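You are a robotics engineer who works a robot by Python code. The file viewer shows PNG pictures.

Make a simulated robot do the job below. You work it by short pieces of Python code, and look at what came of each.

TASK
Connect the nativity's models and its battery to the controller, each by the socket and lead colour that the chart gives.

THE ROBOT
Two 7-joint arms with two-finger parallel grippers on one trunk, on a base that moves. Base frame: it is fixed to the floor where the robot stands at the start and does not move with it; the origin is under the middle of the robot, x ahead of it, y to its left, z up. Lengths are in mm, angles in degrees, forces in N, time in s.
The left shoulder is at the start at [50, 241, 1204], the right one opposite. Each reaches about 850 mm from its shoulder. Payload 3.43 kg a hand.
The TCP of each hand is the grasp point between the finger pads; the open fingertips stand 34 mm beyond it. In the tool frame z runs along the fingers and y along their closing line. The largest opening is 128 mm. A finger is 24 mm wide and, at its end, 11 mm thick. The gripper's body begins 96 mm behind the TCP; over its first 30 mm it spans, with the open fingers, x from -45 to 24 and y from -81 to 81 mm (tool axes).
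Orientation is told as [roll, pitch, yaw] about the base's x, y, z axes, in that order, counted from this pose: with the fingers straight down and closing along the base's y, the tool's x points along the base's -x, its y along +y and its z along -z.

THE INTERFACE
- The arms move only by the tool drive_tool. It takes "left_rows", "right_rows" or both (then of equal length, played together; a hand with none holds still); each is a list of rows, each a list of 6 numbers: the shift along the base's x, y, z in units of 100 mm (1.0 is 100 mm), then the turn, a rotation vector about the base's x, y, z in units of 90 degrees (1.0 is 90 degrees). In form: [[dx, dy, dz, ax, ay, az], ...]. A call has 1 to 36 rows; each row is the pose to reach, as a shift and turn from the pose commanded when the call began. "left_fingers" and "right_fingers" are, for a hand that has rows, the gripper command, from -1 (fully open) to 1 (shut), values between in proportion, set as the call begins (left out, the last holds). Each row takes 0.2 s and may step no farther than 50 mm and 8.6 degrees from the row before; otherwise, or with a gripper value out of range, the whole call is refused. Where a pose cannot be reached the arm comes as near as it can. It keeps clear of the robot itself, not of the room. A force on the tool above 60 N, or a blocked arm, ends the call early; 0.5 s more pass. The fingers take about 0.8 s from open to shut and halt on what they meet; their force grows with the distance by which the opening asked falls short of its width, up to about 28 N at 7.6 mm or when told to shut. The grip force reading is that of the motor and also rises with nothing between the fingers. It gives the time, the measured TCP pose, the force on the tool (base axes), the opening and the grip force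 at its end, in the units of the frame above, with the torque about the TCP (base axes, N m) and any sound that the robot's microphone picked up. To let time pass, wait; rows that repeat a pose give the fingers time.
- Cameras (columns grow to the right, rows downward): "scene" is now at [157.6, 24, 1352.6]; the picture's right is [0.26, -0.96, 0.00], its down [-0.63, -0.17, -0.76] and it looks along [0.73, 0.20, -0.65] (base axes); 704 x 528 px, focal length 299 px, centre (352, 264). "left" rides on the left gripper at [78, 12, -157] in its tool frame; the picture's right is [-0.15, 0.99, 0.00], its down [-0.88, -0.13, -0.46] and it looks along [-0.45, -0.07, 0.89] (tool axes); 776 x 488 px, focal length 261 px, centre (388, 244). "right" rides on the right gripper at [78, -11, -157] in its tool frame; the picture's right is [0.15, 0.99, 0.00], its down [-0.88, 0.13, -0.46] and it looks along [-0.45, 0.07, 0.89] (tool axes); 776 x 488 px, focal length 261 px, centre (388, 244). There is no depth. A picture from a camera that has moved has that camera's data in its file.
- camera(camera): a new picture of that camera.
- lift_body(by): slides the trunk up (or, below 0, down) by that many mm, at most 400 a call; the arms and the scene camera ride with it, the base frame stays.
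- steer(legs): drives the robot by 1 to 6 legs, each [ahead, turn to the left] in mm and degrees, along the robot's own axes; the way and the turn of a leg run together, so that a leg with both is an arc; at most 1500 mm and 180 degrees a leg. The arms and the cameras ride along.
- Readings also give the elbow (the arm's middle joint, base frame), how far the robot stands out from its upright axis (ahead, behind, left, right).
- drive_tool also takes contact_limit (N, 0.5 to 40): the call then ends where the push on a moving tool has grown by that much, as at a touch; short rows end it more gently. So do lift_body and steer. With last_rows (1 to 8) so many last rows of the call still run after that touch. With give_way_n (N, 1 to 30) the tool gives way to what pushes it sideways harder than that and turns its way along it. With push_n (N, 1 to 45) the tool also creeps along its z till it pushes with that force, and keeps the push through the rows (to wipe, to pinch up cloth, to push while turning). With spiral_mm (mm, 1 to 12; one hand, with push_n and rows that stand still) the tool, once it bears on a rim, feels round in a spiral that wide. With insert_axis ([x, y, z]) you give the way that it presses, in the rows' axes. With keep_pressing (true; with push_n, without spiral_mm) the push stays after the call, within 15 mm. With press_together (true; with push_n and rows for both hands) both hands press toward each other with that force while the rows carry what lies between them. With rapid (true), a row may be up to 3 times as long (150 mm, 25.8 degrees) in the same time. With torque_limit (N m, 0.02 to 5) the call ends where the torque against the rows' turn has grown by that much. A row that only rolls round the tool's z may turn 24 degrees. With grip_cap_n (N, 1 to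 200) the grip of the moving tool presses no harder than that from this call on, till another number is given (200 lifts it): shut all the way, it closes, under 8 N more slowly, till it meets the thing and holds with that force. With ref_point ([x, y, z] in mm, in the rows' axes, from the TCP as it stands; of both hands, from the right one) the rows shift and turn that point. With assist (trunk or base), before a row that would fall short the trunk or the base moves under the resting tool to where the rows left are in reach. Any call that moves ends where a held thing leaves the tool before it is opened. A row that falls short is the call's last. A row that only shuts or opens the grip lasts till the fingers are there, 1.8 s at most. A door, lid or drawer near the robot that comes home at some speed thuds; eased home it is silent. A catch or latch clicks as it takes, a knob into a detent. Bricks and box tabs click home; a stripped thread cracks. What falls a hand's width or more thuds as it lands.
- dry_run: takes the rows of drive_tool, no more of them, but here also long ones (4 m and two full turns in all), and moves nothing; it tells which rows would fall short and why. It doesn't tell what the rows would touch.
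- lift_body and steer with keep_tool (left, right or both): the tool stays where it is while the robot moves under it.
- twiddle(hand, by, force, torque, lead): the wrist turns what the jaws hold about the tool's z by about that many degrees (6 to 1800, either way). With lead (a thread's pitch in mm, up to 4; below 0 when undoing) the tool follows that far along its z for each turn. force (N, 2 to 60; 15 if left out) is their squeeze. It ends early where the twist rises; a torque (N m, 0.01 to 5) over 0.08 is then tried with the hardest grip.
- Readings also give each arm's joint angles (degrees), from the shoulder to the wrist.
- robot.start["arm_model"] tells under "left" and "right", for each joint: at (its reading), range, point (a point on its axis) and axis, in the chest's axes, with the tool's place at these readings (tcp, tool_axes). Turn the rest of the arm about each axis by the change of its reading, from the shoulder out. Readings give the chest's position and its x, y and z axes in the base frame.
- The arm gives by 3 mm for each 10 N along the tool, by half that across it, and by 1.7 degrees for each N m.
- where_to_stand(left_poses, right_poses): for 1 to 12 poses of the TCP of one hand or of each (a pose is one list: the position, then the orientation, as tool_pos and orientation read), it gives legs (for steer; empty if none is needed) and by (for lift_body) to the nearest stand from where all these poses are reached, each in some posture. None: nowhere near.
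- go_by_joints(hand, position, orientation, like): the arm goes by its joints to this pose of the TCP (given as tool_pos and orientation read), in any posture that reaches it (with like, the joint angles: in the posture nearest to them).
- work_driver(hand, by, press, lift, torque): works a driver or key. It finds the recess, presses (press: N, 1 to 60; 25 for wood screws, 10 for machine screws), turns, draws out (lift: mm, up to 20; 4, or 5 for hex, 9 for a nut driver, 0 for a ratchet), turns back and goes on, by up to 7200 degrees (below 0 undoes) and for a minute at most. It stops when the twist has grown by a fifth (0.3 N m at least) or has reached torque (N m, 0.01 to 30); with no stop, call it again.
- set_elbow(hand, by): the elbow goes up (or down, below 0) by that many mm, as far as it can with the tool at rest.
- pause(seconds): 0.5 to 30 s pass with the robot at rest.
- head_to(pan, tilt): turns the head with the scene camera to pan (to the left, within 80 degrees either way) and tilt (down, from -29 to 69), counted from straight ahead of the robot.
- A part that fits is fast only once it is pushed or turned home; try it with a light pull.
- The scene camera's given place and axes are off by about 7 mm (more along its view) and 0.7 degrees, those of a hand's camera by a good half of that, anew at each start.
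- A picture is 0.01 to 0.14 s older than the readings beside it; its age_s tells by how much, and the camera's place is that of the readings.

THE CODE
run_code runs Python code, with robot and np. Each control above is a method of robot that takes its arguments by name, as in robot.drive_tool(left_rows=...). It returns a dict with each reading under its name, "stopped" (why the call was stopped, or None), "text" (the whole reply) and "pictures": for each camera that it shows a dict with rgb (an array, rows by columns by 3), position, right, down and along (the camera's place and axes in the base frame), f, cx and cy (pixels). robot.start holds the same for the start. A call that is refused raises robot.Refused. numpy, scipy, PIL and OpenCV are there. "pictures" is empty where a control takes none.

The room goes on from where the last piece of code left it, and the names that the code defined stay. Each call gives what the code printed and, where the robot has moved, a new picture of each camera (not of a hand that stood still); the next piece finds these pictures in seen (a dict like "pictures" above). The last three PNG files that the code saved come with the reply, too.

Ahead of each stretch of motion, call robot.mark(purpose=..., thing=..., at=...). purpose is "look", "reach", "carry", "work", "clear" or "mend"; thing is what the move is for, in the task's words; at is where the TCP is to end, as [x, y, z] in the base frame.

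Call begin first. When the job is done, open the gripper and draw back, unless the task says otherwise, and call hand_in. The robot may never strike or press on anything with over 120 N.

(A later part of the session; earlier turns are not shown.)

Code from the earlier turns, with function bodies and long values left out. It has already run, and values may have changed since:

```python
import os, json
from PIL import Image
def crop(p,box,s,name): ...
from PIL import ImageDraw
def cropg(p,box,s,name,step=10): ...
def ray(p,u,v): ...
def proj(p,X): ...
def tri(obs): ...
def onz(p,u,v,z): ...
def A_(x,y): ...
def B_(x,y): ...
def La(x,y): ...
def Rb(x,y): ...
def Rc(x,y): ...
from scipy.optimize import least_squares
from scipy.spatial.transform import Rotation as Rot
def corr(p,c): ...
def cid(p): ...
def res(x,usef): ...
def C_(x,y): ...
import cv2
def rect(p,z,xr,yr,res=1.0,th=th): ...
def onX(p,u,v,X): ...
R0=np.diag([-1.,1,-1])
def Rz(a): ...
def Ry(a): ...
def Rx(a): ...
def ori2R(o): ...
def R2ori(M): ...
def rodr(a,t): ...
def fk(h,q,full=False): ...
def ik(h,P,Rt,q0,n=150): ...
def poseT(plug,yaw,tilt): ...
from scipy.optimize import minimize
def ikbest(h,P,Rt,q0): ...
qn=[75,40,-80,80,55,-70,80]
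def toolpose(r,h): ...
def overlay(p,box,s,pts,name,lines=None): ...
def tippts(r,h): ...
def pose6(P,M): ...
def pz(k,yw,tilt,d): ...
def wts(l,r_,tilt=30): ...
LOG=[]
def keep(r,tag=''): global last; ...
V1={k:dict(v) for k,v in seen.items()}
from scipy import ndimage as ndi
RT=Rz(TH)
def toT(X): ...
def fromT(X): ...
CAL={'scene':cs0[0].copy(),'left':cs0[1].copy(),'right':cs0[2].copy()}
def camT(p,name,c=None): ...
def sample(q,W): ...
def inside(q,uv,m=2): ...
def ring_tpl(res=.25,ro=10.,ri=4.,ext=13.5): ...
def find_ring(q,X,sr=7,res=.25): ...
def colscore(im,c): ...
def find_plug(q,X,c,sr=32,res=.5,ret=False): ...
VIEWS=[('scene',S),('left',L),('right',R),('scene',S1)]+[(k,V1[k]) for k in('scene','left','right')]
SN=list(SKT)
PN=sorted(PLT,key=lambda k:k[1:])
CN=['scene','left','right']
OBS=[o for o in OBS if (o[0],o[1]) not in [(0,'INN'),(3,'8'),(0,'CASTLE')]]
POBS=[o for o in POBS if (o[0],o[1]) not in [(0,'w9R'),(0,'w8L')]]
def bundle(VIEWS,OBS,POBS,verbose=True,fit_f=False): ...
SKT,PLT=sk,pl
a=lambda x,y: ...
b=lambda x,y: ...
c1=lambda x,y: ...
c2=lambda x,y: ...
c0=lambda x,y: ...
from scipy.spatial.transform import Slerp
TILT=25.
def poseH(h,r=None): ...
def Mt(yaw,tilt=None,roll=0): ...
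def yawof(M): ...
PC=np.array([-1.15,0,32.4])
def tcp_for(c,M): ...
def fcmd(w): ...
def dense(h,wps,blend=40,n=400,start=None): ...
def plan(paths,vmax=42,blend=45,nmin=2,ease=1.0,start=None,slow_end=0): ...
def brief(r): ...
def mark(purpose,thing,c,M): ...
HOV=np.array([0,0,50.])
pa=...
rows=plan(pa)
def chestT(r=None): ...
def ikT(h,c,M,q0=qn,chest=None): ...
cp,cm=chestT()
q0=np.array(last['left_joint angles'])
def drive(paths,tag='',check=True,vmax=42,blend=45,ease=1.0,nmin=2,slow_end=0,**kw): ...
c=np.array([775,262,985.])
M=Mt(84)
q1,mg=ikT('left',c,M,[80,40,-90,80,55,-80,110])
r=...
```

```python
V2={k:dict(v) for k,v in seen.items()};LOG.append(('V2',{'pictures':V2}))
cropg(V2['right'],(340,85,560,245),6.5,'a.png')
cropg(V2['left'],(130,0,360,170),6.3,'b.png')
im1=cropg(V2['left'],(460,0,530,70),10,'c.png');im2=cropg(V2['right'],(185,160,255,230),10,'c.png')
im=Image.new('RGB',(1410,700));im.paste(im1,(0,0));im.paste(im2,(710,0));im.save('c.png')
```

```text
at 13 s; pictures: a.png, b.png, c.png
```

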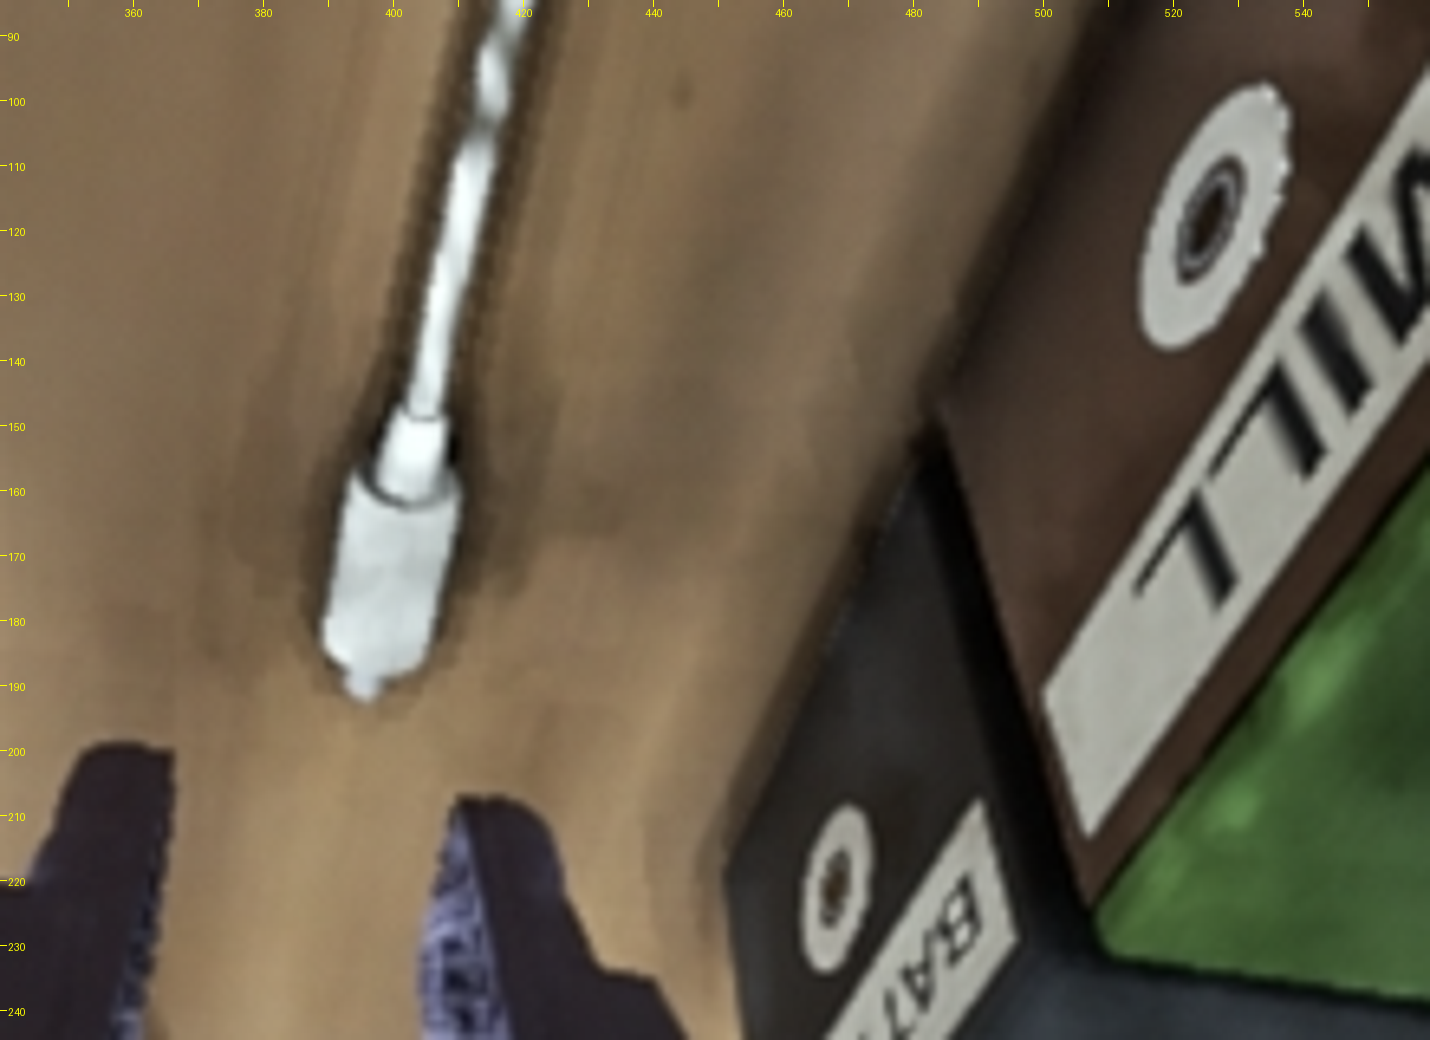

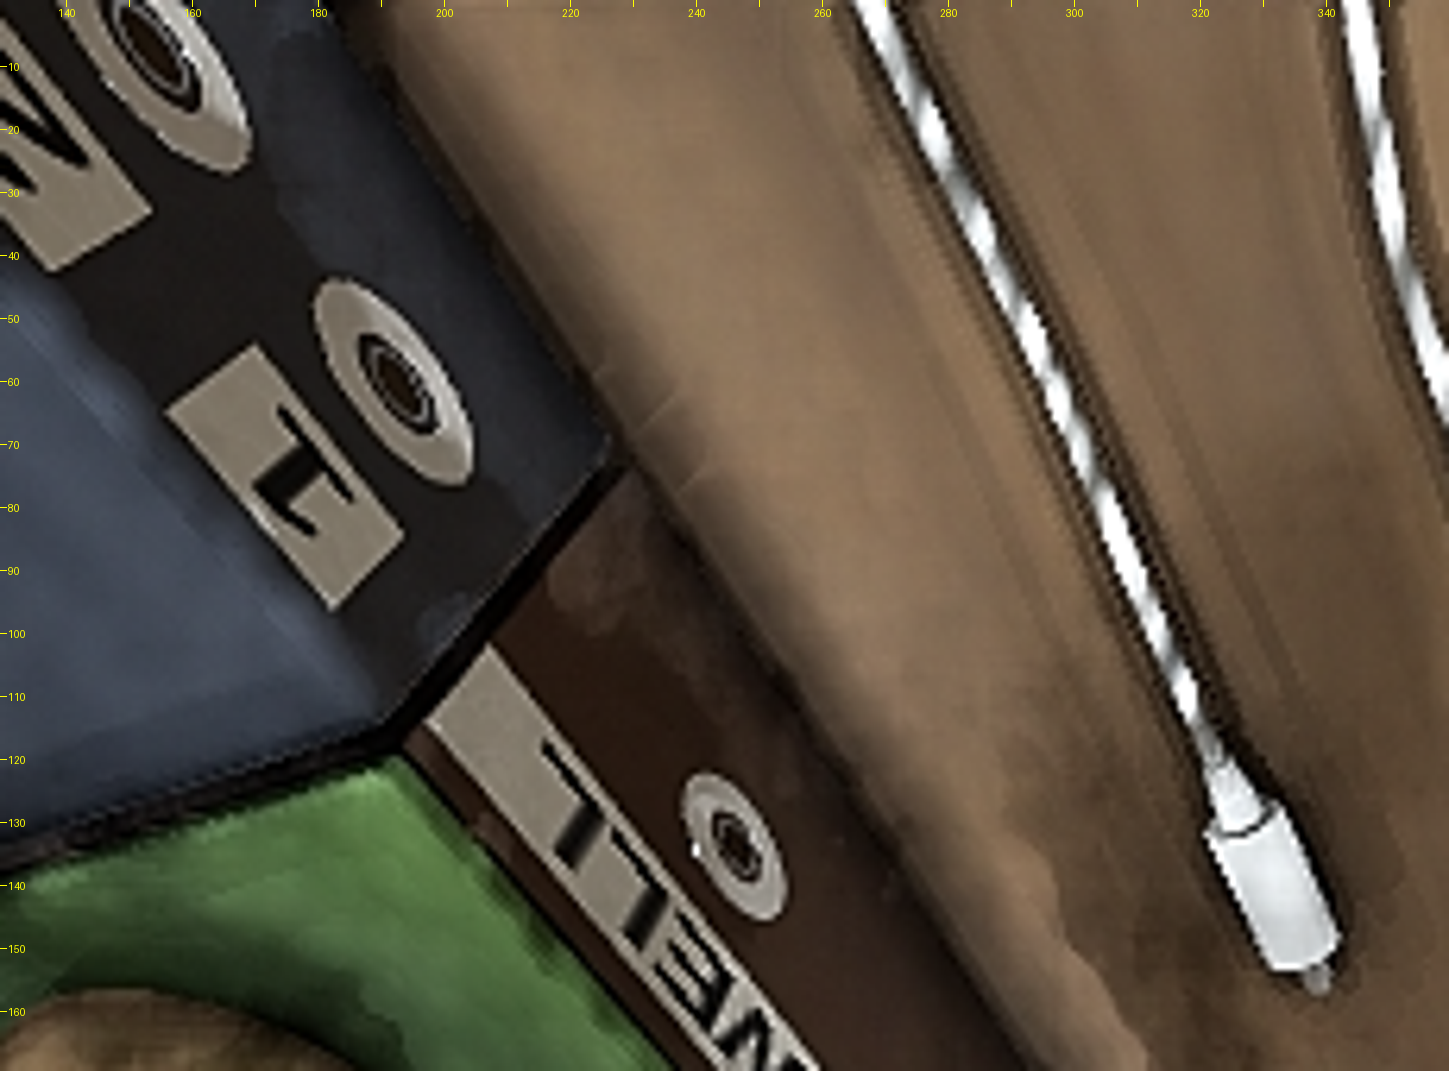

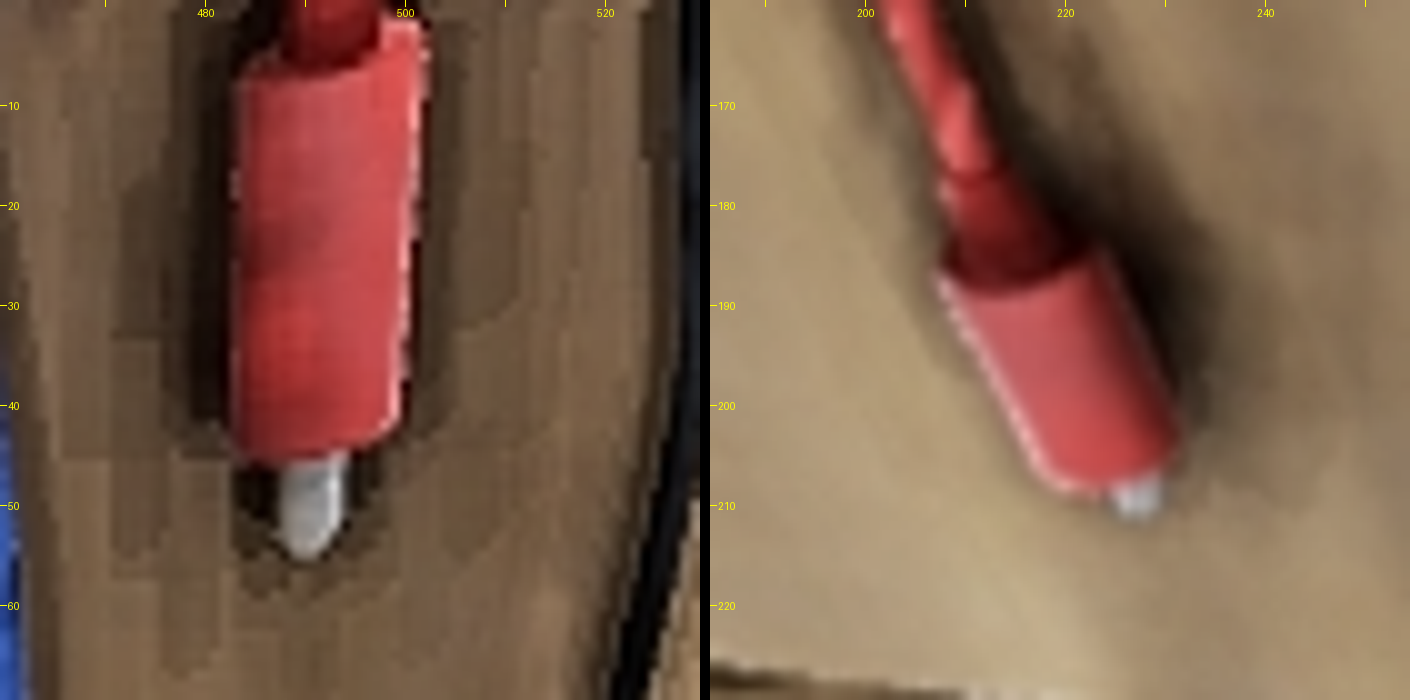

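```python
def add_views(V,names=('scene','left','right'),thr=0.78,plugs=(),show=None,skip=()):
    tiles=[]
    for n in names:
        p=V[n];q=camT(p,n);vi=len(VIEWS);row=[];got=0
        for k in SN:
            f=find_ring(q,SKT[k]) if k not in skip else None
            if f and f[2]>thr: OBS.append((vi,k,f[1]));row.append(cv2.resize(f[3],(80,80)));got+=1;print(n,k,(f[0]-SKT[k]).round(1)[1:],round(f[2],2),end='; ')
            else: row.append(np.zeros((80,80,3)))
        for k in plugs:
            f=find_plug(q,PLT[k],k[0])
            if f and 300<f[2]<900 and np.linalg.norm(f[0]-PLT[k])<8: POBS.append((vi,k,f[1],f[2]));got+=1
        if got: VIEWS.append((n,p))
        tiles.append(np.hstack(row));print()
    if show: Image.fromarray(np.vstack(tiles).clip(0,255).astype(np.uint8)).save(show)
add_views(V2,show='a.png')
def bundle(VIEWS,OBS,POBS,verbose=True):
    nv=len(VIEWS)
    M0=[]
    for n,p in VIEWS:
        M=np.stack([p['right'],p['down'],p['along']],1);U,_,Vt=np.linalg.svd(M);M0.append(RT.T@U@Vt)
    M0=np.array(M0);C0=np.array([toT(p['position']) for n,p in VIEWS]);ci=np.array([CN.index(n) for n,p in VIEWS])
    F=np.array([p['f'] for n,p in VIEWS]);CC=np.array([[p['cx']-.5,p['cy']-.5] for n,p in VIEWS])
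    ov=np.array([o[0] for o in OBS]);ok=np.array([SN.index(o[1]) for o in OBS]);ouv=np.array([o[2] for o in OBS])
    pv=np.array([o[0] for o in POBS]);pk=np.array([PN.index(o[1]) for o in POBS]);puv=np.array([o[2] for o in POBS]);pw=np.array([1.2 if o[1][0]=='w' else 4 for o in POBS])
    def f(x,ret=False):
        cal=x[:18].reshape(3,6);g=x[18:22];ys=x[22:40];dx=x[40:58];pl=x[58:94].reshape(18,2);dv=x[94:].reshape(nv,6)
        sk=np.stack([g[0]+g[1]*ys/1000+dx,ys,np.full(18,g[2])],1)
        c=cal[ci]+dv;C=C0+np.einsum('nij,nj->ni',M0,c[:,:3]);M=M0@Rot.from_rotvec(np.radians(c[:,3:])).as_matrix()
        d=np.einsum('nji,nj->ni',M[ov],sk[ok]-C[ov]);e=(d[:,:2]/d[:,2:]*F[ov,None]+CC[ov]-ouv)
        ry=np.einsum('nij,nj->ni',M[pv],np.c_[(puv-CC[pv])/F[pv,None],np.ones(len(pv))]);X=C[pv]+ry*((g[3]-C[pv,2])/ry[:,2])[:,None]
        sc=np.linalg.norm(X-C[pv],axis=1)/500;dd=X[:,:2]-pl[pk]
        if ret: return {n:cal[i] for i,n in enumerate(CN)},dict(zip(SN,sk)),{k:np.r_[pl[i],g[3]] for i,k in enumerate(PN)},dv,e
        return np.r_[e.ravel()/0.12,dd[:,0]/sc,dd[:,1]/(pw*sc),x[:6]/[4,4,7,.5,.5,.5],x[6:12]/[2.5,2.5,4,.3,.3,.3],x[12:18]/[2.5,2.5,4,.3,.3,.3],dx/.3,(dv/[.3,.3,.3,.06,.06,.06]).ravel()]
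    x0=np.r_[np.concatenate([CAL[n][:6] for n in CN]),894,0,882,851,[SKT[k][1] for k in SN],np.zeros(18),np.concatenate([PLT[k][:2] for k in PN]),np.zeros(6*nv)]
    s=least_squares(lambda d:f(x0+d),np.zeros(len(x0)),loss='soft_l1',f_scale=2,max_nfev=60,x_scale='jac',diff_step=None)
    x=x0+s.x;cal,sk,pl,dv,e=f(x,True)
    if verbose:
        cov=np.sqrt(np.diag(np.linalg.pinv(s.jac.T@s.jac)))
        print('cost',round(s.cost,1),'n',len(s.fun),'ring rms px',e.std().round(3),'nfev',s.nfev)
        for i,n in enumerate(CN):print(n,cal[n].round(2),cov[6*i:6*i+6].round(2))
        print('face X,slope,z,plug z',x[18:22].round(2),cov[18:22].round(2))
        print({k:float(round(v[1],1)) for k,v in sk.items()})
    return cal,sk,pl,dv
cal,sk,pl,dv=bundle(VIEWS,OBS,POBS);print(dv.round(2))
```

```text
scene CASTLE [-0.1  0.4] 0.89; scene INN [-0.2  0.5] 0.89; scene WELL [-0.1  0.6] 0.88; scene 1 [-0.   0.3] 0.87; scene 2 [0.  0.1] 0.85; scene 3 [-0.2  0.7] 0.84; scene 4 [-0.2  0.3] 0.88; scene 5 [0.1 0.3] 0.85; scene 6 [0.1 0.4] 0.85; scene 7 [0.1 0.5] 0.87; scene 8 [0.2 0.5] 0.87; scene IN [0.1 0.5] 0.88; scene STABLE [0.3 0.4] 0.91; scene STAR [0.6 0.3] 0.9; scene CAMPFIRE [0.2 0.5] 0.88; scene MILL [0.5 0.4] 0.9; scene BATTERY [0.4 0.3] 0.89; 
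left OVEN [-6.3  2.1] 0.89; left INN [-5.   2.2] 0.88; left WELL [-3.5  2.1] 0.87; left 1 [-2.4  1.7] 0.78; 
right MILL [4.5 5.2] 0.95; 
cost 40.9 n 468 ring rms px 0.038 nfev 23
scene [ 6.61 -0.07 -2.7   0.12 -0.86  0.15] [0.95 1.42 0.81 0.1  0.06 0.05]
left [-0.36  1.63  0.57 -0.12 -0.28  0.08] [0.76 1.18 0.93 0.1  0.07 0.08]
right [ 0.79  2.83  7.75 -0.09  0.02 -0.39] [0.81 1.37 0.99 0.12 0.06 0.07]
face X,slope,z,plug z [897.38  -4.74 880.53 848.01] [0.48 1.38 1.32 1.36]
{'CASTLE': 468.0, 'OVEN': 383.3, 'INN': 298.1, 'WELL': 213.2, '1': 151.1, '2': 119.1, '3': 87.1, '4': 55.3, '5': 23.3, '6': -8.8, '7': -40.8, '8': -72.8, 'IN': -104.7, 'STABLE': -166.8, 'STAR': -251.7, 'CAMPFIRE': -336.7, 'MILL': -421.6, 'BATTERY': -510.6}
[[-0.01 -0.02 -0.04  0.   -0.01 -0.01]
 [-0.03 -0.07  0.12  0.03 -0.03 -0.  ]
 [ 0.01 -0.06 -0.14  0.03  0.03 -0.05]
 [-0.05 -0.02  0.02  0.01 -0.02 -0.  ]
 [ 0.12  0.03  0.05 -0.01  0.01  0.02]
 [-0.    0.04 -0.07 -0.03  0.01  0.02]
 [ 0.01  0.11  0.17 -0.03 -0.03  0.03]
 [-0.03  0.01 -0.04 -0.    0.01 -0.  ]
 [ 0.03  0.05 -0.05 -0.01  0.01 -0.01]
 [-0.01 -0.01 -0.    0.   -0.   -0.  ]]
at 13 s; pictures: a.png
```

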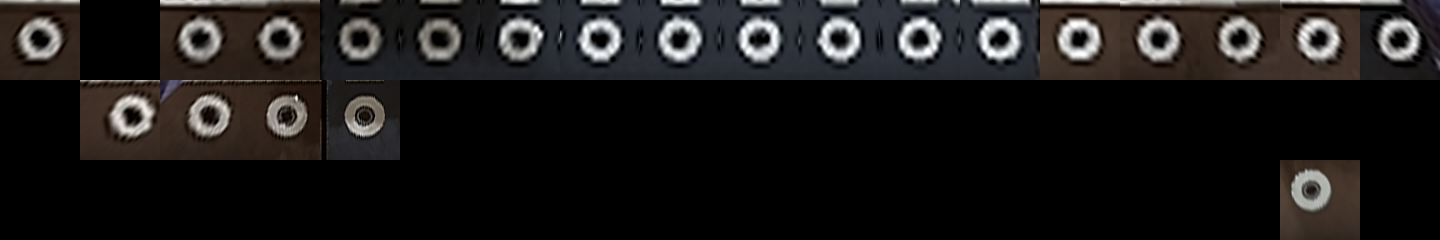

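```python
def apply(cal,sk,pl=None):
    global SKT,PLT
    for n in CN: CAL[n]=cal[n][:6].copy()
    SKT=sk
    if pl is not None: PLT=pl
apply(cal,sk,pl);print(PLT['w9L'],PLT['w9R'])
mark('reach','white lead for 1 - STAR, left plug',PLT['w9L']+HOV,Mt(90))
r=drive({'left':[(PLT['w9L']+[-35,0,90],Mt(88)),(PLT['w9L']+[-1,0,45],Mt(90))]},'hover w9L',left_fingers=fcmd(30),vmax=25)
```

```text
[833.27956131 258.93572727 848.00769088] [ 837.41896749 -500.96213537  848.00769088]
t 14.5 stopped None base [265.3  -7.3  16.7] chest z 1202.8 ["left joints allow a turn about the tool's z of: [300.0, -30.0]"]
left: c=[830.  257.5 892.3] ori=[  0.2 -25.2  90.3] F=[-0.2  0.3 -0.3] open=29.6 g=0.0 q=[  99   18 -121   68   92  -86  137]
right: c=[ 830.4 -500.4  900.2] ori=[  0.3 -25.1 -90.2] F=[-0.6 -0.1  0.5] open=30.0 g=0.1 q=[  90   47 -102   66   71  -87  111]
at 14 s; pictures: scene, left
```

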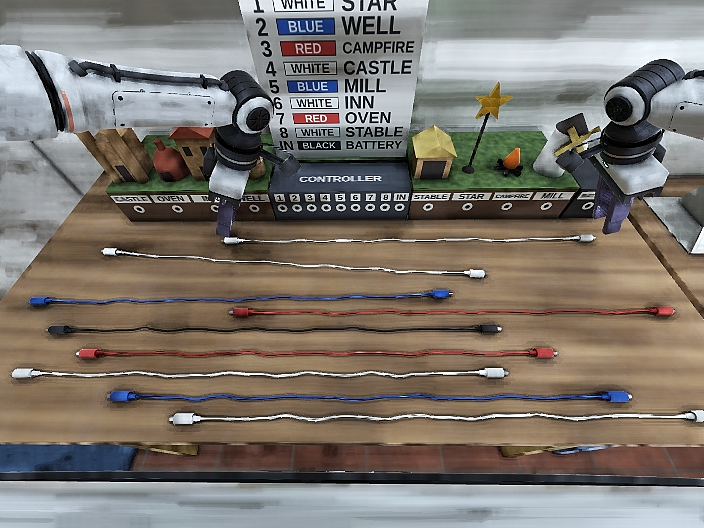

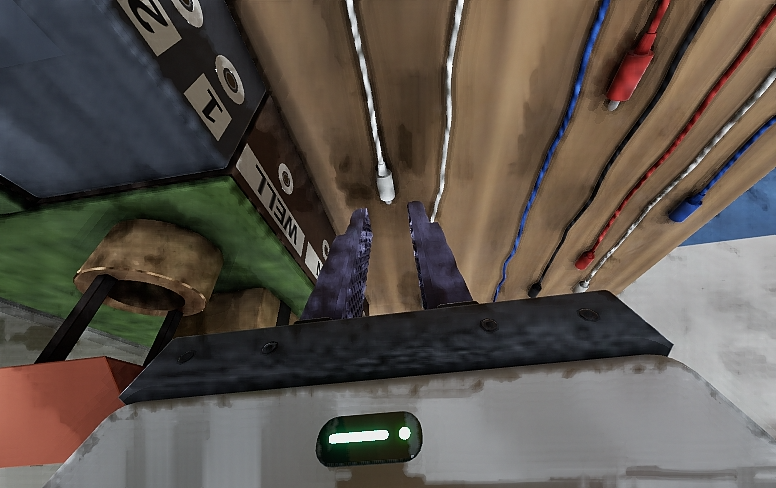

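```python
V3={k:dict(v) for k,v in seen.items()};LOG.append(('V3',{'pictures':V3}))
add_views(V3,names=('left',),thr=0.74)
cal,sk,pl,dv=bundle(VIEWS,OBS,POBS);apply(cal,sk,pl)
DIM=dict(r=7.5,L=28.,rp=2.75,Lp=9.)
def axis_of(yaw,pitch=0): return np.array([np.cos(np.radians(yaw))*np.cos(np.radians(pitch)),np.sin(np.radians(yaw))*np.cos(np.radians(pitch)),np.sin(np.radians(pitch))])
def plug_edges(q,c,a,d=None,pin=True):
    d=DIM if d is None else d;r,Lb=d['r'],d['L']
    v=q['position']-c;vp=v-(v@a)*a;D=np.linalg.norm(vp);e1=vp/D;e2=np.cross(a,e1);P=[];N=[];W=[]
    def sides(r,t0,t1,n,w):
        ph=np.arccos(r/D)
        for sg in(-1,1):
            nr=np.cos(ph)*e1+sg*np.sin(ph)*e2
            for t in np.linspace(t0,t1,n):P.append(c+a*t+r*nr);N.append(nr);W.append(w)
    sides(r,-Lb/2+1,Lb/2-1,14,1)
    for sg in (1,-1):
        for ph in np.radians(np.linspace(-70,70,11)):
            nr=np.cos(ph)*e1+np.sin(ph)*e2
            if sg==1 and abs(np.sin(ph))*r<d['rp']+.3: continue
            P.append(c+sg*a*Lb/2+r*nr);N.append(sg*a);W.append(1 if sg==1 else .7)
    if pin:
        t0=Lb/2+max(0,-(v@a))/D*r
        if t0<Lb/2+d['Lp']-2: sides(d['rp'],t0+.5,Lb/2+d['Lp']-1.5,3,.7)
    P=np.array(P);uv=proj(q,P);un=proj(q,P+np.array(N)*.5)-uv;un/=np.linalg.norm(un,axis=1)[:,None]
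    return uv,un,np.array(W)
def feat(q):
    im=q['rgb'].astype(np.float32);s=im.sum(2,keepdims=True)+45
    return np.concatenate([im/s*900,np.sqrt(im.mean(2,keepdims=True))*12],2)
def edge_score(Fm,uv,un,w,o=0.9):
    a=np.vstack([uv+un*o,uv-un*o]).astype(np.float32)
    v=np.stack([ndi.map_coordinates(Fm[...,i],[a[:,1],a[:,0]],order=1,mode='nearest') for i in range(Fm.shape[2])],1);n=len(uv)
    return (np.linalg.norm(v[:n]-v[n:],axis=1)**.8*w).sum()/w.sum()
def fit_plug(q,c0,yaw0,sr=(4,6),dims=False,pitch=0):
    Fm=feat(q)
    def f(x,o=.9):
        d=dict(DIM)
        if dims: d['r']=x[3];d['L']=x[4]
        return -edge_score(Fm,*plug_edges(q,c0+[x[0],x[1],0],axis_of(yaw0+x[2]*3,pitch),d),o)
    a=axis_of(yaw0);b=np.array([-a[1],a[0],0]);ex=[DIM['r'],DIM['L']] if dims else []
    G=[list((b*i+a*j)[:2])+[0]+ex for i in np.arange(-sr[0],sr[0]+.1,1) for j in np.arange(-sr[1],sr[1]+.1,2)]
    G.sort(key=lambda x:f(x,1.3));best=None
    for g in G[:3]:
        s=minimize(f,g,method='Nelder-Mead',options={'initial_simplex':np.vstack([g,np.array(g)+np.eye(len(g))*.8]),'xatol':.03,'fatol':.01})
        if best is None or s.fun<best.fun:best=s
    x=best.x
    return (c0+[x[0],x[1],0],yaw0+x[2]*3,-best.fun)+((x[3:],) if dims else ())
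def show_plug(q,c,a,d=None,half=38,s=7,extra=()):
    uv,un,w=plug_edges(q,c,a,d);u,v=np.round(proj(q,c)).astype(int);box=(u-half,v-half,u+half,v+half)
    im=Image.fromarray(q['rgb']).crop(box).resize((2*half*s,2*half*s),Image.BICUBIC);dr=ImageDraw.Draw(im)
    for (x,y),col in [(p,(0,255,0)) for p in uv]+[(proj(q,e),(255,0,255)) for e in extra]:
        X=(x-box[0]+.5)*s;Y=(y-box[1]+.5)*s;dr.ellipse([X-1.5,Y-1.5,X+1.5,Y+1.5],fill=col)
    return im
def hcat(ims,name):
    im=Image.new('RGB',(sum(i.width for i in ims),max(i.height for i in ims)));x=0
    for i in ims: im.paste(i,(x,0));x+=i.width
    im.save(name)
ims=[]
for V,n,k in [(V3,'left','r6L'),(V2,'left','r6L'),(V2,'right','r6R'),(V3,'left','w9L'),(V2,'left','w9L'),(V2,'right','w9R')]:
    q=camT(V[n],n);c,yw,sc,dm=fit_plug(q,PLT[k],90 if k[-1]=='L' else -90,dims=True);print(n,k,c.round(1),round(yw,1),round(sc),dm.round(1))
    ims.append(show_plug(q,c,axis_of(yw),dict(DIM,r=dm[0],L=dm[1]),s=6,extra=[c+axis_of(yw)*(dm[1]/2+t) for t in(6,8,10,12)]))
hcat(ims[:3],'a.png');hcat(ims[3:],'b.png')
```

```text
left INN [-0.5 -1.3] 0.76; left WELL [-0.1 -0.9] 0.82; 
cost 45.8 n 478 ring rms px 0.043 nfev 20
scene [ 7.06 -0.16 -2.76  0.1  -0.87  0.16] [0.92 1.42 0.81 0.1  0.06 0.05]
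left [-0.56  1.8   0.33 -0.12 -0.27  0.1 ] [0.72 1.13 0.92 0.09 0.06 0.08]
right [ 0.44  2.99  7.9  -0.06  0.04 -0.37] [0.78 1.37 0.99 0.12 0.06 0.07]
face X,slope,z,plug z [897.66  -4.29 879.99 847.66] [0.44 1.34 1.31 1.36]
{'CASTLE': 468.4, 'OVEN': 383.5, 'INN': 298.2, 'WELL': 213.3, '1': 151.0, '2': 119.0, '3': 87.0, '4': 55.1, '5': 23.1, '6': -9.0, '7': -41.1, '8': -73.1, 'IN': -105.0, 'STABLE': -167.1, 'STAR': -252.1, 'CAMPFIRE': -337.1, 'MILL': -422.0, 'BATTERY': -511.0}
left r6L [660.9 196.9 847.7] 90.9 42 [ 6.3 26.7]
left r6L [661.8 196.6 847.7] 91.3 53 [ 7.  28.1]
right r6R [ 667.4 -554.4  847.7] -90.3 38 [ 6.5 26.1]
left w9L [831.6 257.6 847.7] 91.0 61 [ 6.8 27. ]
left w9L [832.  257.  847.7] 90.8 79 [ 7.1 27.7]
right w9R [ 837.1 -495.2  847.7] -89.7 34 [ 7.5 27.1]
at 14 s; pictures: a.png, b.png
```

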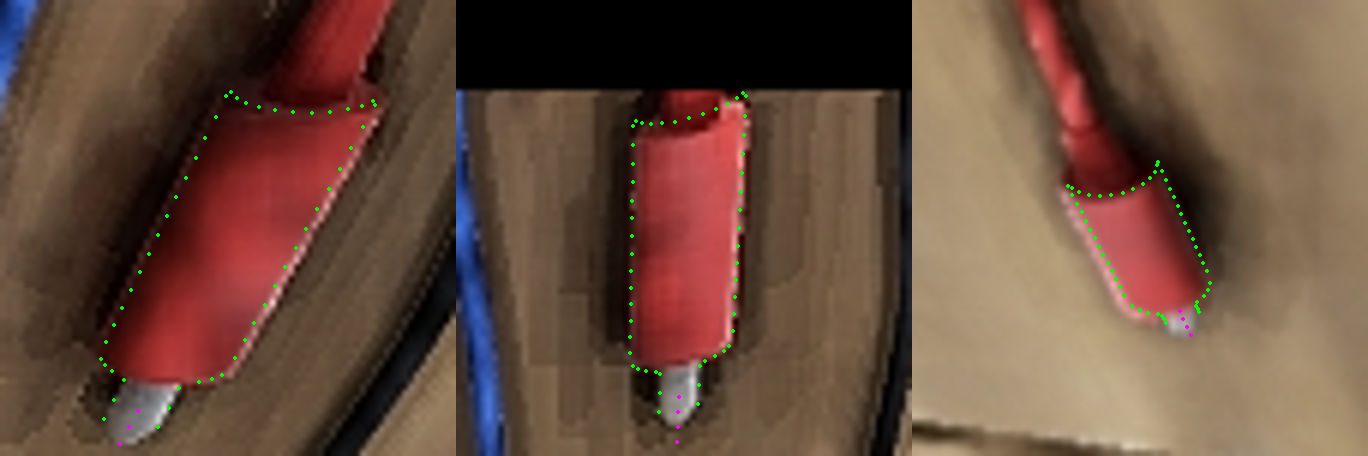

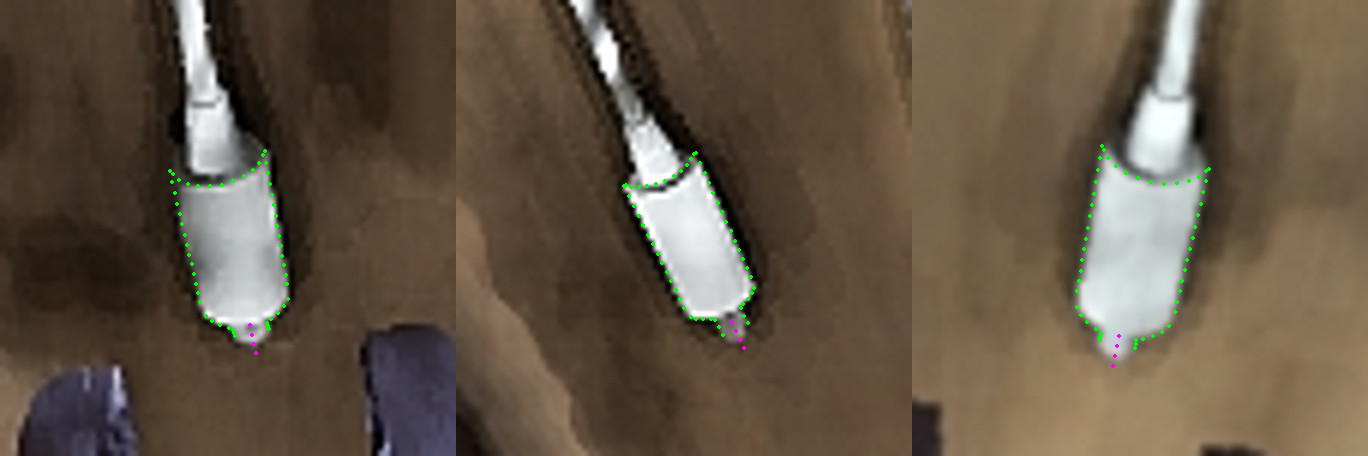

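```python
def tile(p,u,v,half=14,s=13):
    rgb=(255*(p['rgb']/255.)**0.7).astype(np.uint8)
    return cropg(rgb,(u-half,v-half,u+half,v+half),s,'t.png',step=5)
hcat([tile(V1['left'],302,222),tile(V3['left'],364,213),tile(V3['left'],411,207),tile(V1['left'],478,197)],'a.png')
hcat([tile(V1['right'],295,195),tile(V2['right'],363,204),tile(V2['right'],413,212),tile(V1['right'],475,222)],'b.png')
os.remove('t.png')
def camtool(n,r):
    q=camT(r,n);return q
for n,V in(('left',V3),('right',V2)):
    q=camT(V[n],n);P,M=poseH(n)
    for w in(128,30):
        print(n,w,[proj(q,P+M@np.array([12,sg*(w/2+1.3),34])).round(1) for sg in(-1,1)])
```

```text
left 128 [array([305.1, 216.8]), array([474.5, 192.1])]
left 30 [array([366.8, 207.8]), array([409.1, 201.7])]
right 128 [array([299.8, 187.7]), array([475.8, 214.3])]
right 30 [array([367.8, 198. ]), array([411.7, 204.7])]
at 14 s; pictures: a.png, b.png
```

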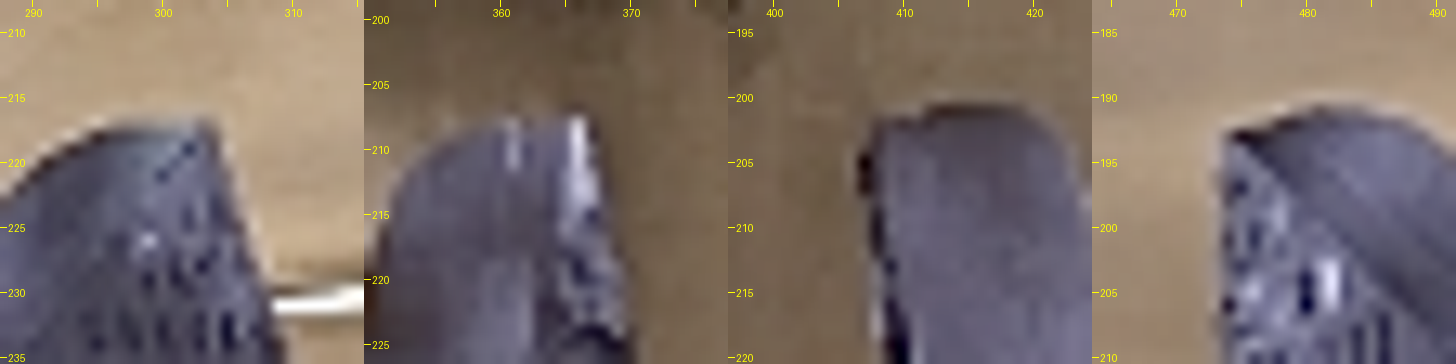

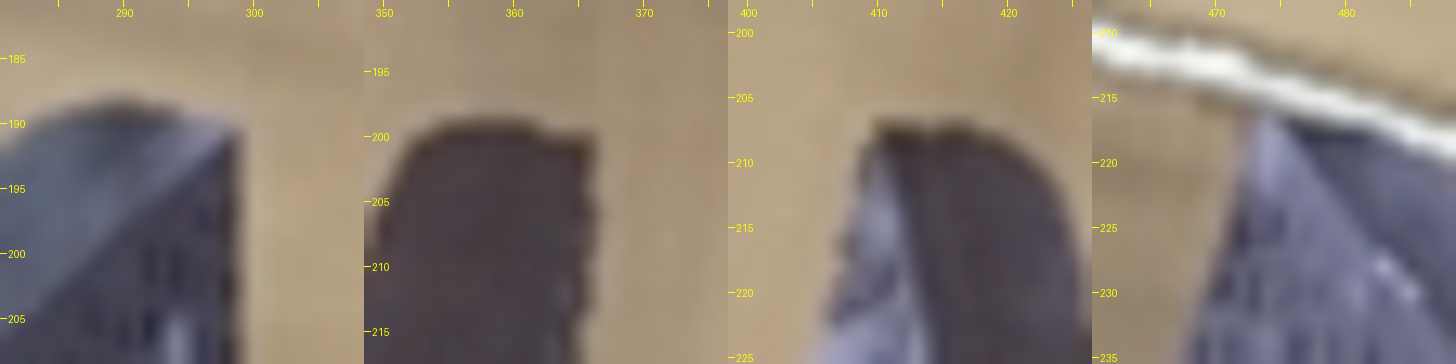

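```python
DIM=dict(r=7.,L=27.5,rp=2.75,Lp=9.5)
FOBS=[('left',127.9,-1,(304.0,216.5)),('left',127.9,1,(473.4,192.5)),('left',29.6,-1,(366.5,207.4)),('left',29.6,1,(407.8,202.3)),
('right',128.2,-1,(299.0,189.5)),('right',128.2,1,(472.8,215.8)),('right',30.,-1,(366.2,199.6)),('right',30.,1,(409.4,206.5))]
# nominal camera mount in the tool frame
MOUNT={}
for n,V in(('left',V3),('right',V2)):
    q=camT(V[n],n,np.zeros(6));P,M=poseH(n)
    MOUNT[n]=(M.T@(q['position']-P),M.T@np.stack([q['right'],q['down'],q['along']],1));print(n,MOUNT[n][0].round(1),MOUNT[n][1].round(3).T)
YAW={k:(90. if k[-1]=='L' else -90.) for k in PN};YAW['w8L']=85;YAW['w8R']=-93
old=POBS;POBS=[];ims=[]
cand=[(o[0],o[1]) for o in old]+[(7,k) for k in PN if k!='w1R']+[(8,k) for k in('r6L','w9L','w8L','b7L','b2L')]+[(9,k) for k in('r6R','w9R')]+[(10,k) for k in('r6L','w9L','b2L','r4L')]
print([ (i,v[0]) for i,v in enumerate(VIEWS)])
for vi,k in cand:
    n,p=VIEWS[vi];q=camT(p,n)
    if vi==3 or vi==0 and k[1] in '789': continue
    c,yw,sc=fit_plug(q,PLT[k],YAW[k],sr=(3,6))
    if abs(yw-YAW[k])<8 and np.abs(c-PLT[k])[0]<5: POBS.append((vi,k,proj(q,c),sc))
print(len(POBS))
def bundle(VIEWS,OBS,POBS,verbose=True):
    nv=len(VIEWS);M0=[]
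    for n,p in VIEWS:
        M=np.stack([p['right'],p['down'],p['along']],1);U,_,Vt=np.linalg.svd(M);M0.append(RT.T@U@Vt)
    M0=np.array(M0);C0=np.array([toT(p['position']) for n,p in VIEWS]);ci=np.array([CN.index(n) for n,p in VIEWS])
    F=np.array([p['f'] for n,p in VIEWS]);CC=np.array([[p['cx']-.5,p['cy']-.5] for n,p in VIEWS])
    ov=np.array([o[0] for o in OBS]);ok=np.array([SN.index(o[1]) for o in OBS]);ouv=np.array([o[2] for o in OBS])
    pv=np.array([o[0] for o in POBS]);pk=np.array([PN.index(o[1]) for o in POBS]);puv=np.array([o[2] for o in POBS])
    def f(x,ret=False):
        cal=x[:18].reshape(3,6);g=x[18:22];ys=x[22:40];dx=x[40:58];pl=x[58:94].reshape(18,2);fc=x[94:97];dv=x[97:].reshape(nv,6)
        sk=np.stack([g[0]+g[1]*ys/1000+dx,ys,np.full(18,g[2])],1)
        c=cal[ci]+dv;C=C0+np.einsum('nij,nj->ni',M0,c[:,:3]);M=M0@Rot.from_rotvec(np.radians(c[:,3:])).as_matrix()
        d=np.einsum('nji,nj->ni',M[ov],sk[ok]-C[ov]);e=(d[:,:2]/d[:,2:]*F[ov,None]+CC[ov]-ouv)
        d=np.einsum('nji,nj->ni',M[pv],np.c_[pl[pk],np.full(len(pk),g[3])]-C[pv]);ep=(d[:,:2]/d[:,2:]*F[pv,None]+CC[pv]-puv)
        ef=[]
        for n,w,sg,uv in FOBS:
            cc=cal[CN.index(n)];p0,m0=MOUNT[n];d=(m0@Rot.from_rotvec(np.radians(cc[3:])).as_matrix()).T@(np.array([fc[0],sg*(w/2+fc[1]),fc[2]])-p0-m0@cc[:3])
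            ef+=list(d[:2]/d[2]*260.9+[387.5,243.5]-uv)
        if ret: return {n:cal[i] for i,n in enumerate(CN)},dict(zip(SN,sk)),{k:np.r_[pl[i],g[3]] for i,k in enumerate(PN)},dv,e,ep,np.array(ef)
        return np.r_[e.ravel()/0.12,ep.ravel()/0.5,np.array(ef)/.35,(fc-[11.5,1,33.5])/[.8,2,.8],x[:6]/[4,4,7,.5,.5,.5],x[6:12]/[2.5,2.5,4,.3,.3,.3],x[12:18]/[2.5,2.5,4,.3,.3,.3],dx/.3,(dv/[.3,.3,.3,.06,.06,.06]).ravel()]
    x0=np.r_[np.concatenate([CAL[n][:6] for n in CN]),896,0,882,850,[SKT[k][1] for k in SN],np.zeros(18),np.concatenate([PLT0[k][:2] for k in PN]),11.5,1,33.5,np.zeros(6*nv)]
    s=least_squares(lambda d:f(x0+d),np.zeros(len(x0)),loss='soft_l1',f_scale=1.5,max_nfev=60,x_scale='jac')
    x=x0+s.x;cal,sk,pl,dv,e,ep,ef=f(x,True)
    if verbose:
        cov=np.sqrt(np.diag(np.linalg.pinv(s.jac.T@s.jac)))
        print('cost',round(s.cost,1),'n',len(s.fun),'ring rms px',e.std().round(3),'plug',ep.std().round(2),'finger',ef.round(1),x[94:97].round(1))
        for i,n in enumerate(CN):print(n,cal[n].round(2),cov[6*i:6*i+6].round(2))
        print('face X,slope,z,plug z',x[18:22].round(2),cov[18:22].round(2))
        print({k:float(round(v[1],1)) for k,v in sk.items()})
    return cal,sk,pl,dv
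PLT0=dict(PLT)
cal,sk,pl,dv=bundle(VIEWS,OBS,POBS);apply(cal,sk,pl);PLT0=dict(PLT)
for k in PN:print(k,pl[k].round(1),end='; ')
print()
for V,n,k in [(V3,'left','w9L'),(V2,'right','w9R')]:
    q=camT(V[n],n);c,yw,sc,dm=fit_plug(q,PLT[k],YAW[k],dims=True);print(n,k,c.round(1),round(yw,1),round(sc),dm.round(1))
```

```text
left [  77.6   11.2 -155.9] [[-0.148  0.989  0.001]
 [-0.88  -0.131 -0.456]
 [-0.45  -0.068  0.89 ]]
right [  77.2  -12.2 -155.8] [[ 0.149  0.989 -0.001]
 [-0.88   0.132 -0.457]
 [-0.451  0.069  0.89 ]]
[(0, 'scene'), (1, 'left'), (2, 'right'), (3, 'scene'), (4, 'scene'), (5, 'left'), (6, 'right'), (7, 'scene'), (8, 'left'), (9, 'right'), (10, 'left')]
104
cost 70.4 n 521 ring rms px 0.051 plug 0.32 finger [ 0.6  0.2 -0.  -0.1 -0.   0.4 -0.2 -0.4 -0.3 -0.1  0.4  0.1  0.2  0.1
 -0.1 -0.3] [11.   1.1 33.9]
scene [ 5.85 -1.22 -3.07  0.06 -0.85  0.08] [0.57 0.96 0.58 0.07 0.05 0.04]
left [ 0.65  2.83  1.05 -0.06 -0.37 -0.01] [0.26 0.66 0.59 0.07 0.06 0.05]
right [ 1.91  2.88  6.96 -0.09 -0.01 -0.45] [0.25 0.69 0.66 0.08 0.05 0.05]
face X,slope,z,plug z [897.49  -6.57 880.92 847.89] [0.33 0.78 0.87 0.9 ]
{'CASTLE': 468.4, 'OVEN': 383.8, 'INN': 298.7, 'WELL': 214.1, '1': 151.9, '2': 120.0, '3': 88.0, '4': 56.2, '5': 24.2, '6': -7.8, '7': -39.9, '8': -71.9, 'IN': -103.8, 'STABLE': -165.9, 'STAR': -250.9, 'CAMPFIRE': -336.0, 'MILL': -420.9, 'BATTERY': -510.1}
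w1L [486.8 243.2 847.9]; w1R [ 496.  -511.2  847.9]; b2L [516.8 351.2 847.9]; b2R [ 521.9 -402.2  847.9]; w3L [550.7 525.3 847.9]; w3R [ 556.  -227.9  847.9]; r4L [583.6 435.8 847.9]; r4R [ 588.6 -315.4  847.9]; k5L [625.7 513.  847.9]; k5R [ 630.7 -237.3  847.9]; r6L [661.1 198.  847.9]; r6R [ 667.1 -554.   847.9]; b7L [683.1 584.3 847.9]; b7R [ 700.  -167.7  847.9]; w8L [801.7 506.6 847.9]; w8R [ 746.  -244.8  847.9]; w9L [831.5 258.4 847.9]; w9R [ 838.1 -495.1  847.9]; 
left w9L [831.  258.8 847.9] 91.0 61 [ 6.8 27. ]
right w9R [ 838.3 -494.4  847.9] -89.7 34 [ 7.5 27.1]
at 14 s; pictures: none, as the robot has not moved
```

```python
G={'left':(np.array([831.2,258.5,847.9]),90.9),'right':(np.array([838.2,-494.8,847.9]),-89.7)}
UP=np.array([0,0,1.])
mark('reach','white lead for 1 - STAR, both plugs',G['left'][0],Mt(90))
r=drive({h:[(c+UP*22,Mt(yw)),(c+UP*0.7,Mt(yw))] for h,(c,yw) in G.items()},'down w9',vmax=10,blend=20,contact_limit=5)
```

```text
t 17.1 stopped None base [265.3  -7.3  16.7] chest z 1202.8 ["left joints allow a turn about the tool's z of: [310.0, -30.0]", "right joints allow a turn about the tool's z of: [60.0, -280.0]"]
left: c=[832.7 259.6 849.9] ori=[  0.1 -24.7  90.2] F=[0.6 0.  0.2] open=29.6 g=0.0 q=[  94   18 -122   65   90  -82  137]
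right: c=[ 838.  -494.7  850.6] ori=[ -0.4 -25.1 -89.4] F=[ 0.2 -0.8 -0.2] open=30.0 g=0.1 q=[  84   43 -102   60   70  -82  111]
at 17 s; pictures: scene, right, left
```

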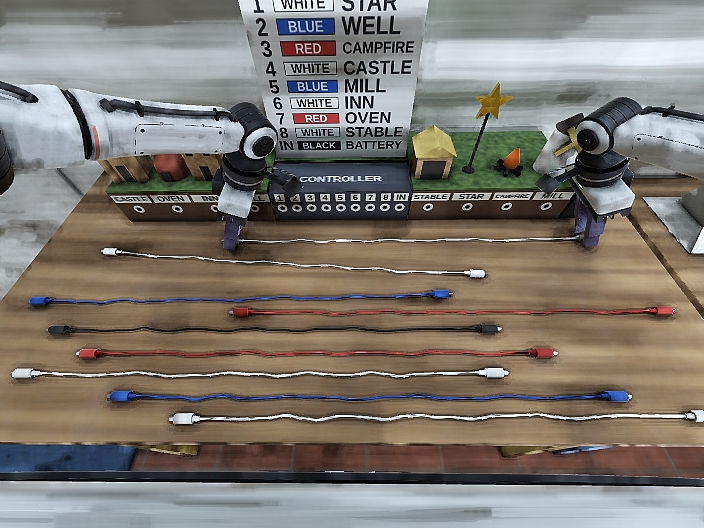

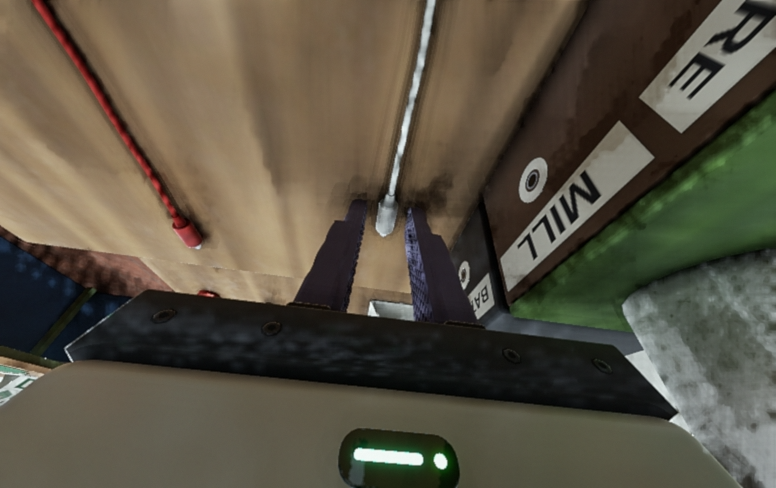

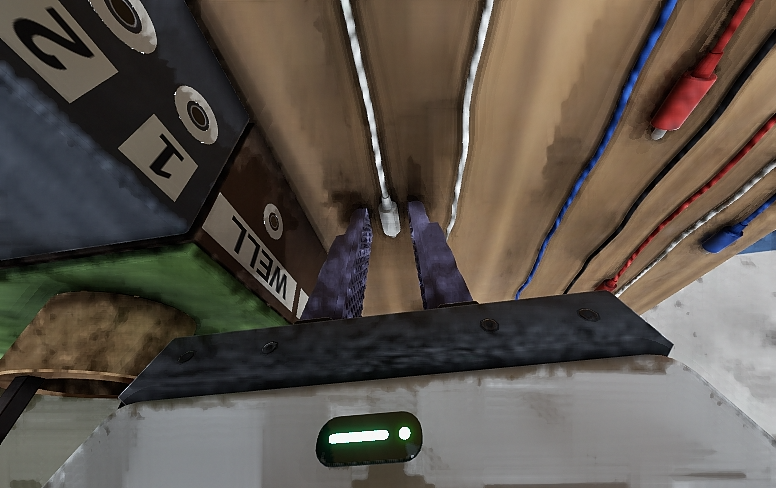

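```python
V4={k:dict(v) for k,v in seen.items()};LOG.append(('V4',{'pictures':V4}))
add_views(V4,names=('left','right'),thr=0.72)
ims=[]
for h in('left','right'):
    q=camT(V4[h],h);c,yw,sc=fit_plug(q,G[h][0],G[h][1],sr=(2,4));P,M=poseH(h)
    print(h,c.round(1),round(yw,1),round(sc),'in tool',(M.T@(c-P)).round(1))
    ims.append(show_plug(q,c,axis_of(yw),s=8))
hcat(ims,'a.png')
```

```text
left WELL [-1.3  0.2] 0.77; 
right MILL [0.6 0.6] 0.9; right BATTERY [2.6 0.6] 0.88; 
left [831.3 258.3 847.9] 90.7 61 in tool [ 0.8  1.4 33.7]
right [ 838.4 -494.8  847.9] -88.9 27 in tool [-0.1  0.4 34.9]
at 17 s; pictures: a.png
```

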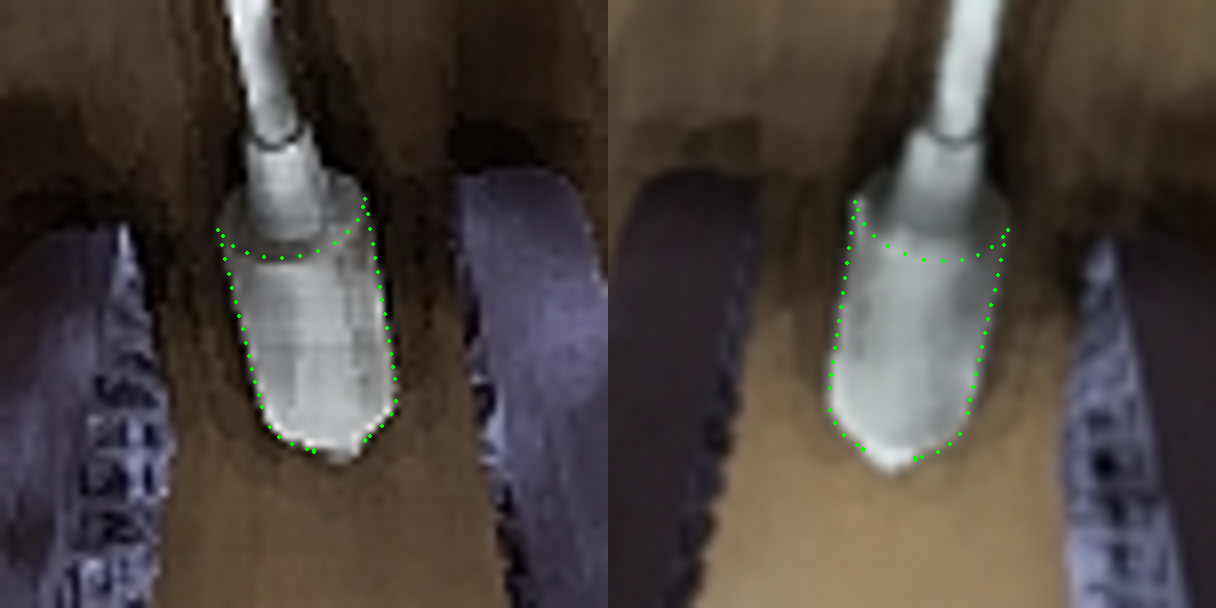

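```python
r=drive({h:[(c+UP*0.0,Mt(yw))] for h,(c,yw) in G.items()},'down w9',vmax=2,check=False,contact_limit=4)
Z6=[[0.]*6]
r=keep(robot.drive_tool(left_rows=Z6*3,right_rows=Z6*3,left_fingers=1,right_fingers=1),'close');brief(r)
```

```text
t 18.0 stopped None base [265.3  -7.3  16.7] chest z 1202.8 ["left joints allow a turn about the tool's z of: [310.0, -30.0]", "right joints allow a turn about the tool's z of: [60.0, -280.0]"]
left: c=[831.  258.8 848.2] ori=[  0.1 -25.2  91.2] F=[0.5 0.8 0.4] open=29.6 g=0.1 q=[  94   17 -122   64   90  -83  138]
right: c=[ 838.8 -493.8  846.5] ori=[  0.2 -25.1 -89.6] F=[-0.6 -0.   1.4] open=29.9 g=0.0 q=[  84   43 -102   60   70  -82  112]
t 19.2 stopped None base [265.3  -7.3  16.7] chest z 1202.7 ["left joints allow a turn about the tool's z of: [310.0, -30.0]", "right joints allow a turn about the tool's z of: [60.0, -280.0]"]
left: c=[831.  259.  848.1] ori=[  0.1 -25.2  91.2] F=[ 0.  -0.3  1. ] open=12.7 g=27.8 q=[  94   17 -122   64   90  -83  138]
right: c=[ 838.7 -493.8  846.5] ori=[  0.2 -25.1 -89.6] F=[ 0.3  0.5 -0.8] open=12.7 g=27.8 q=[  84   43 -102   60   70  -82  112]
at 19 s; pictures: scene, right, left
```

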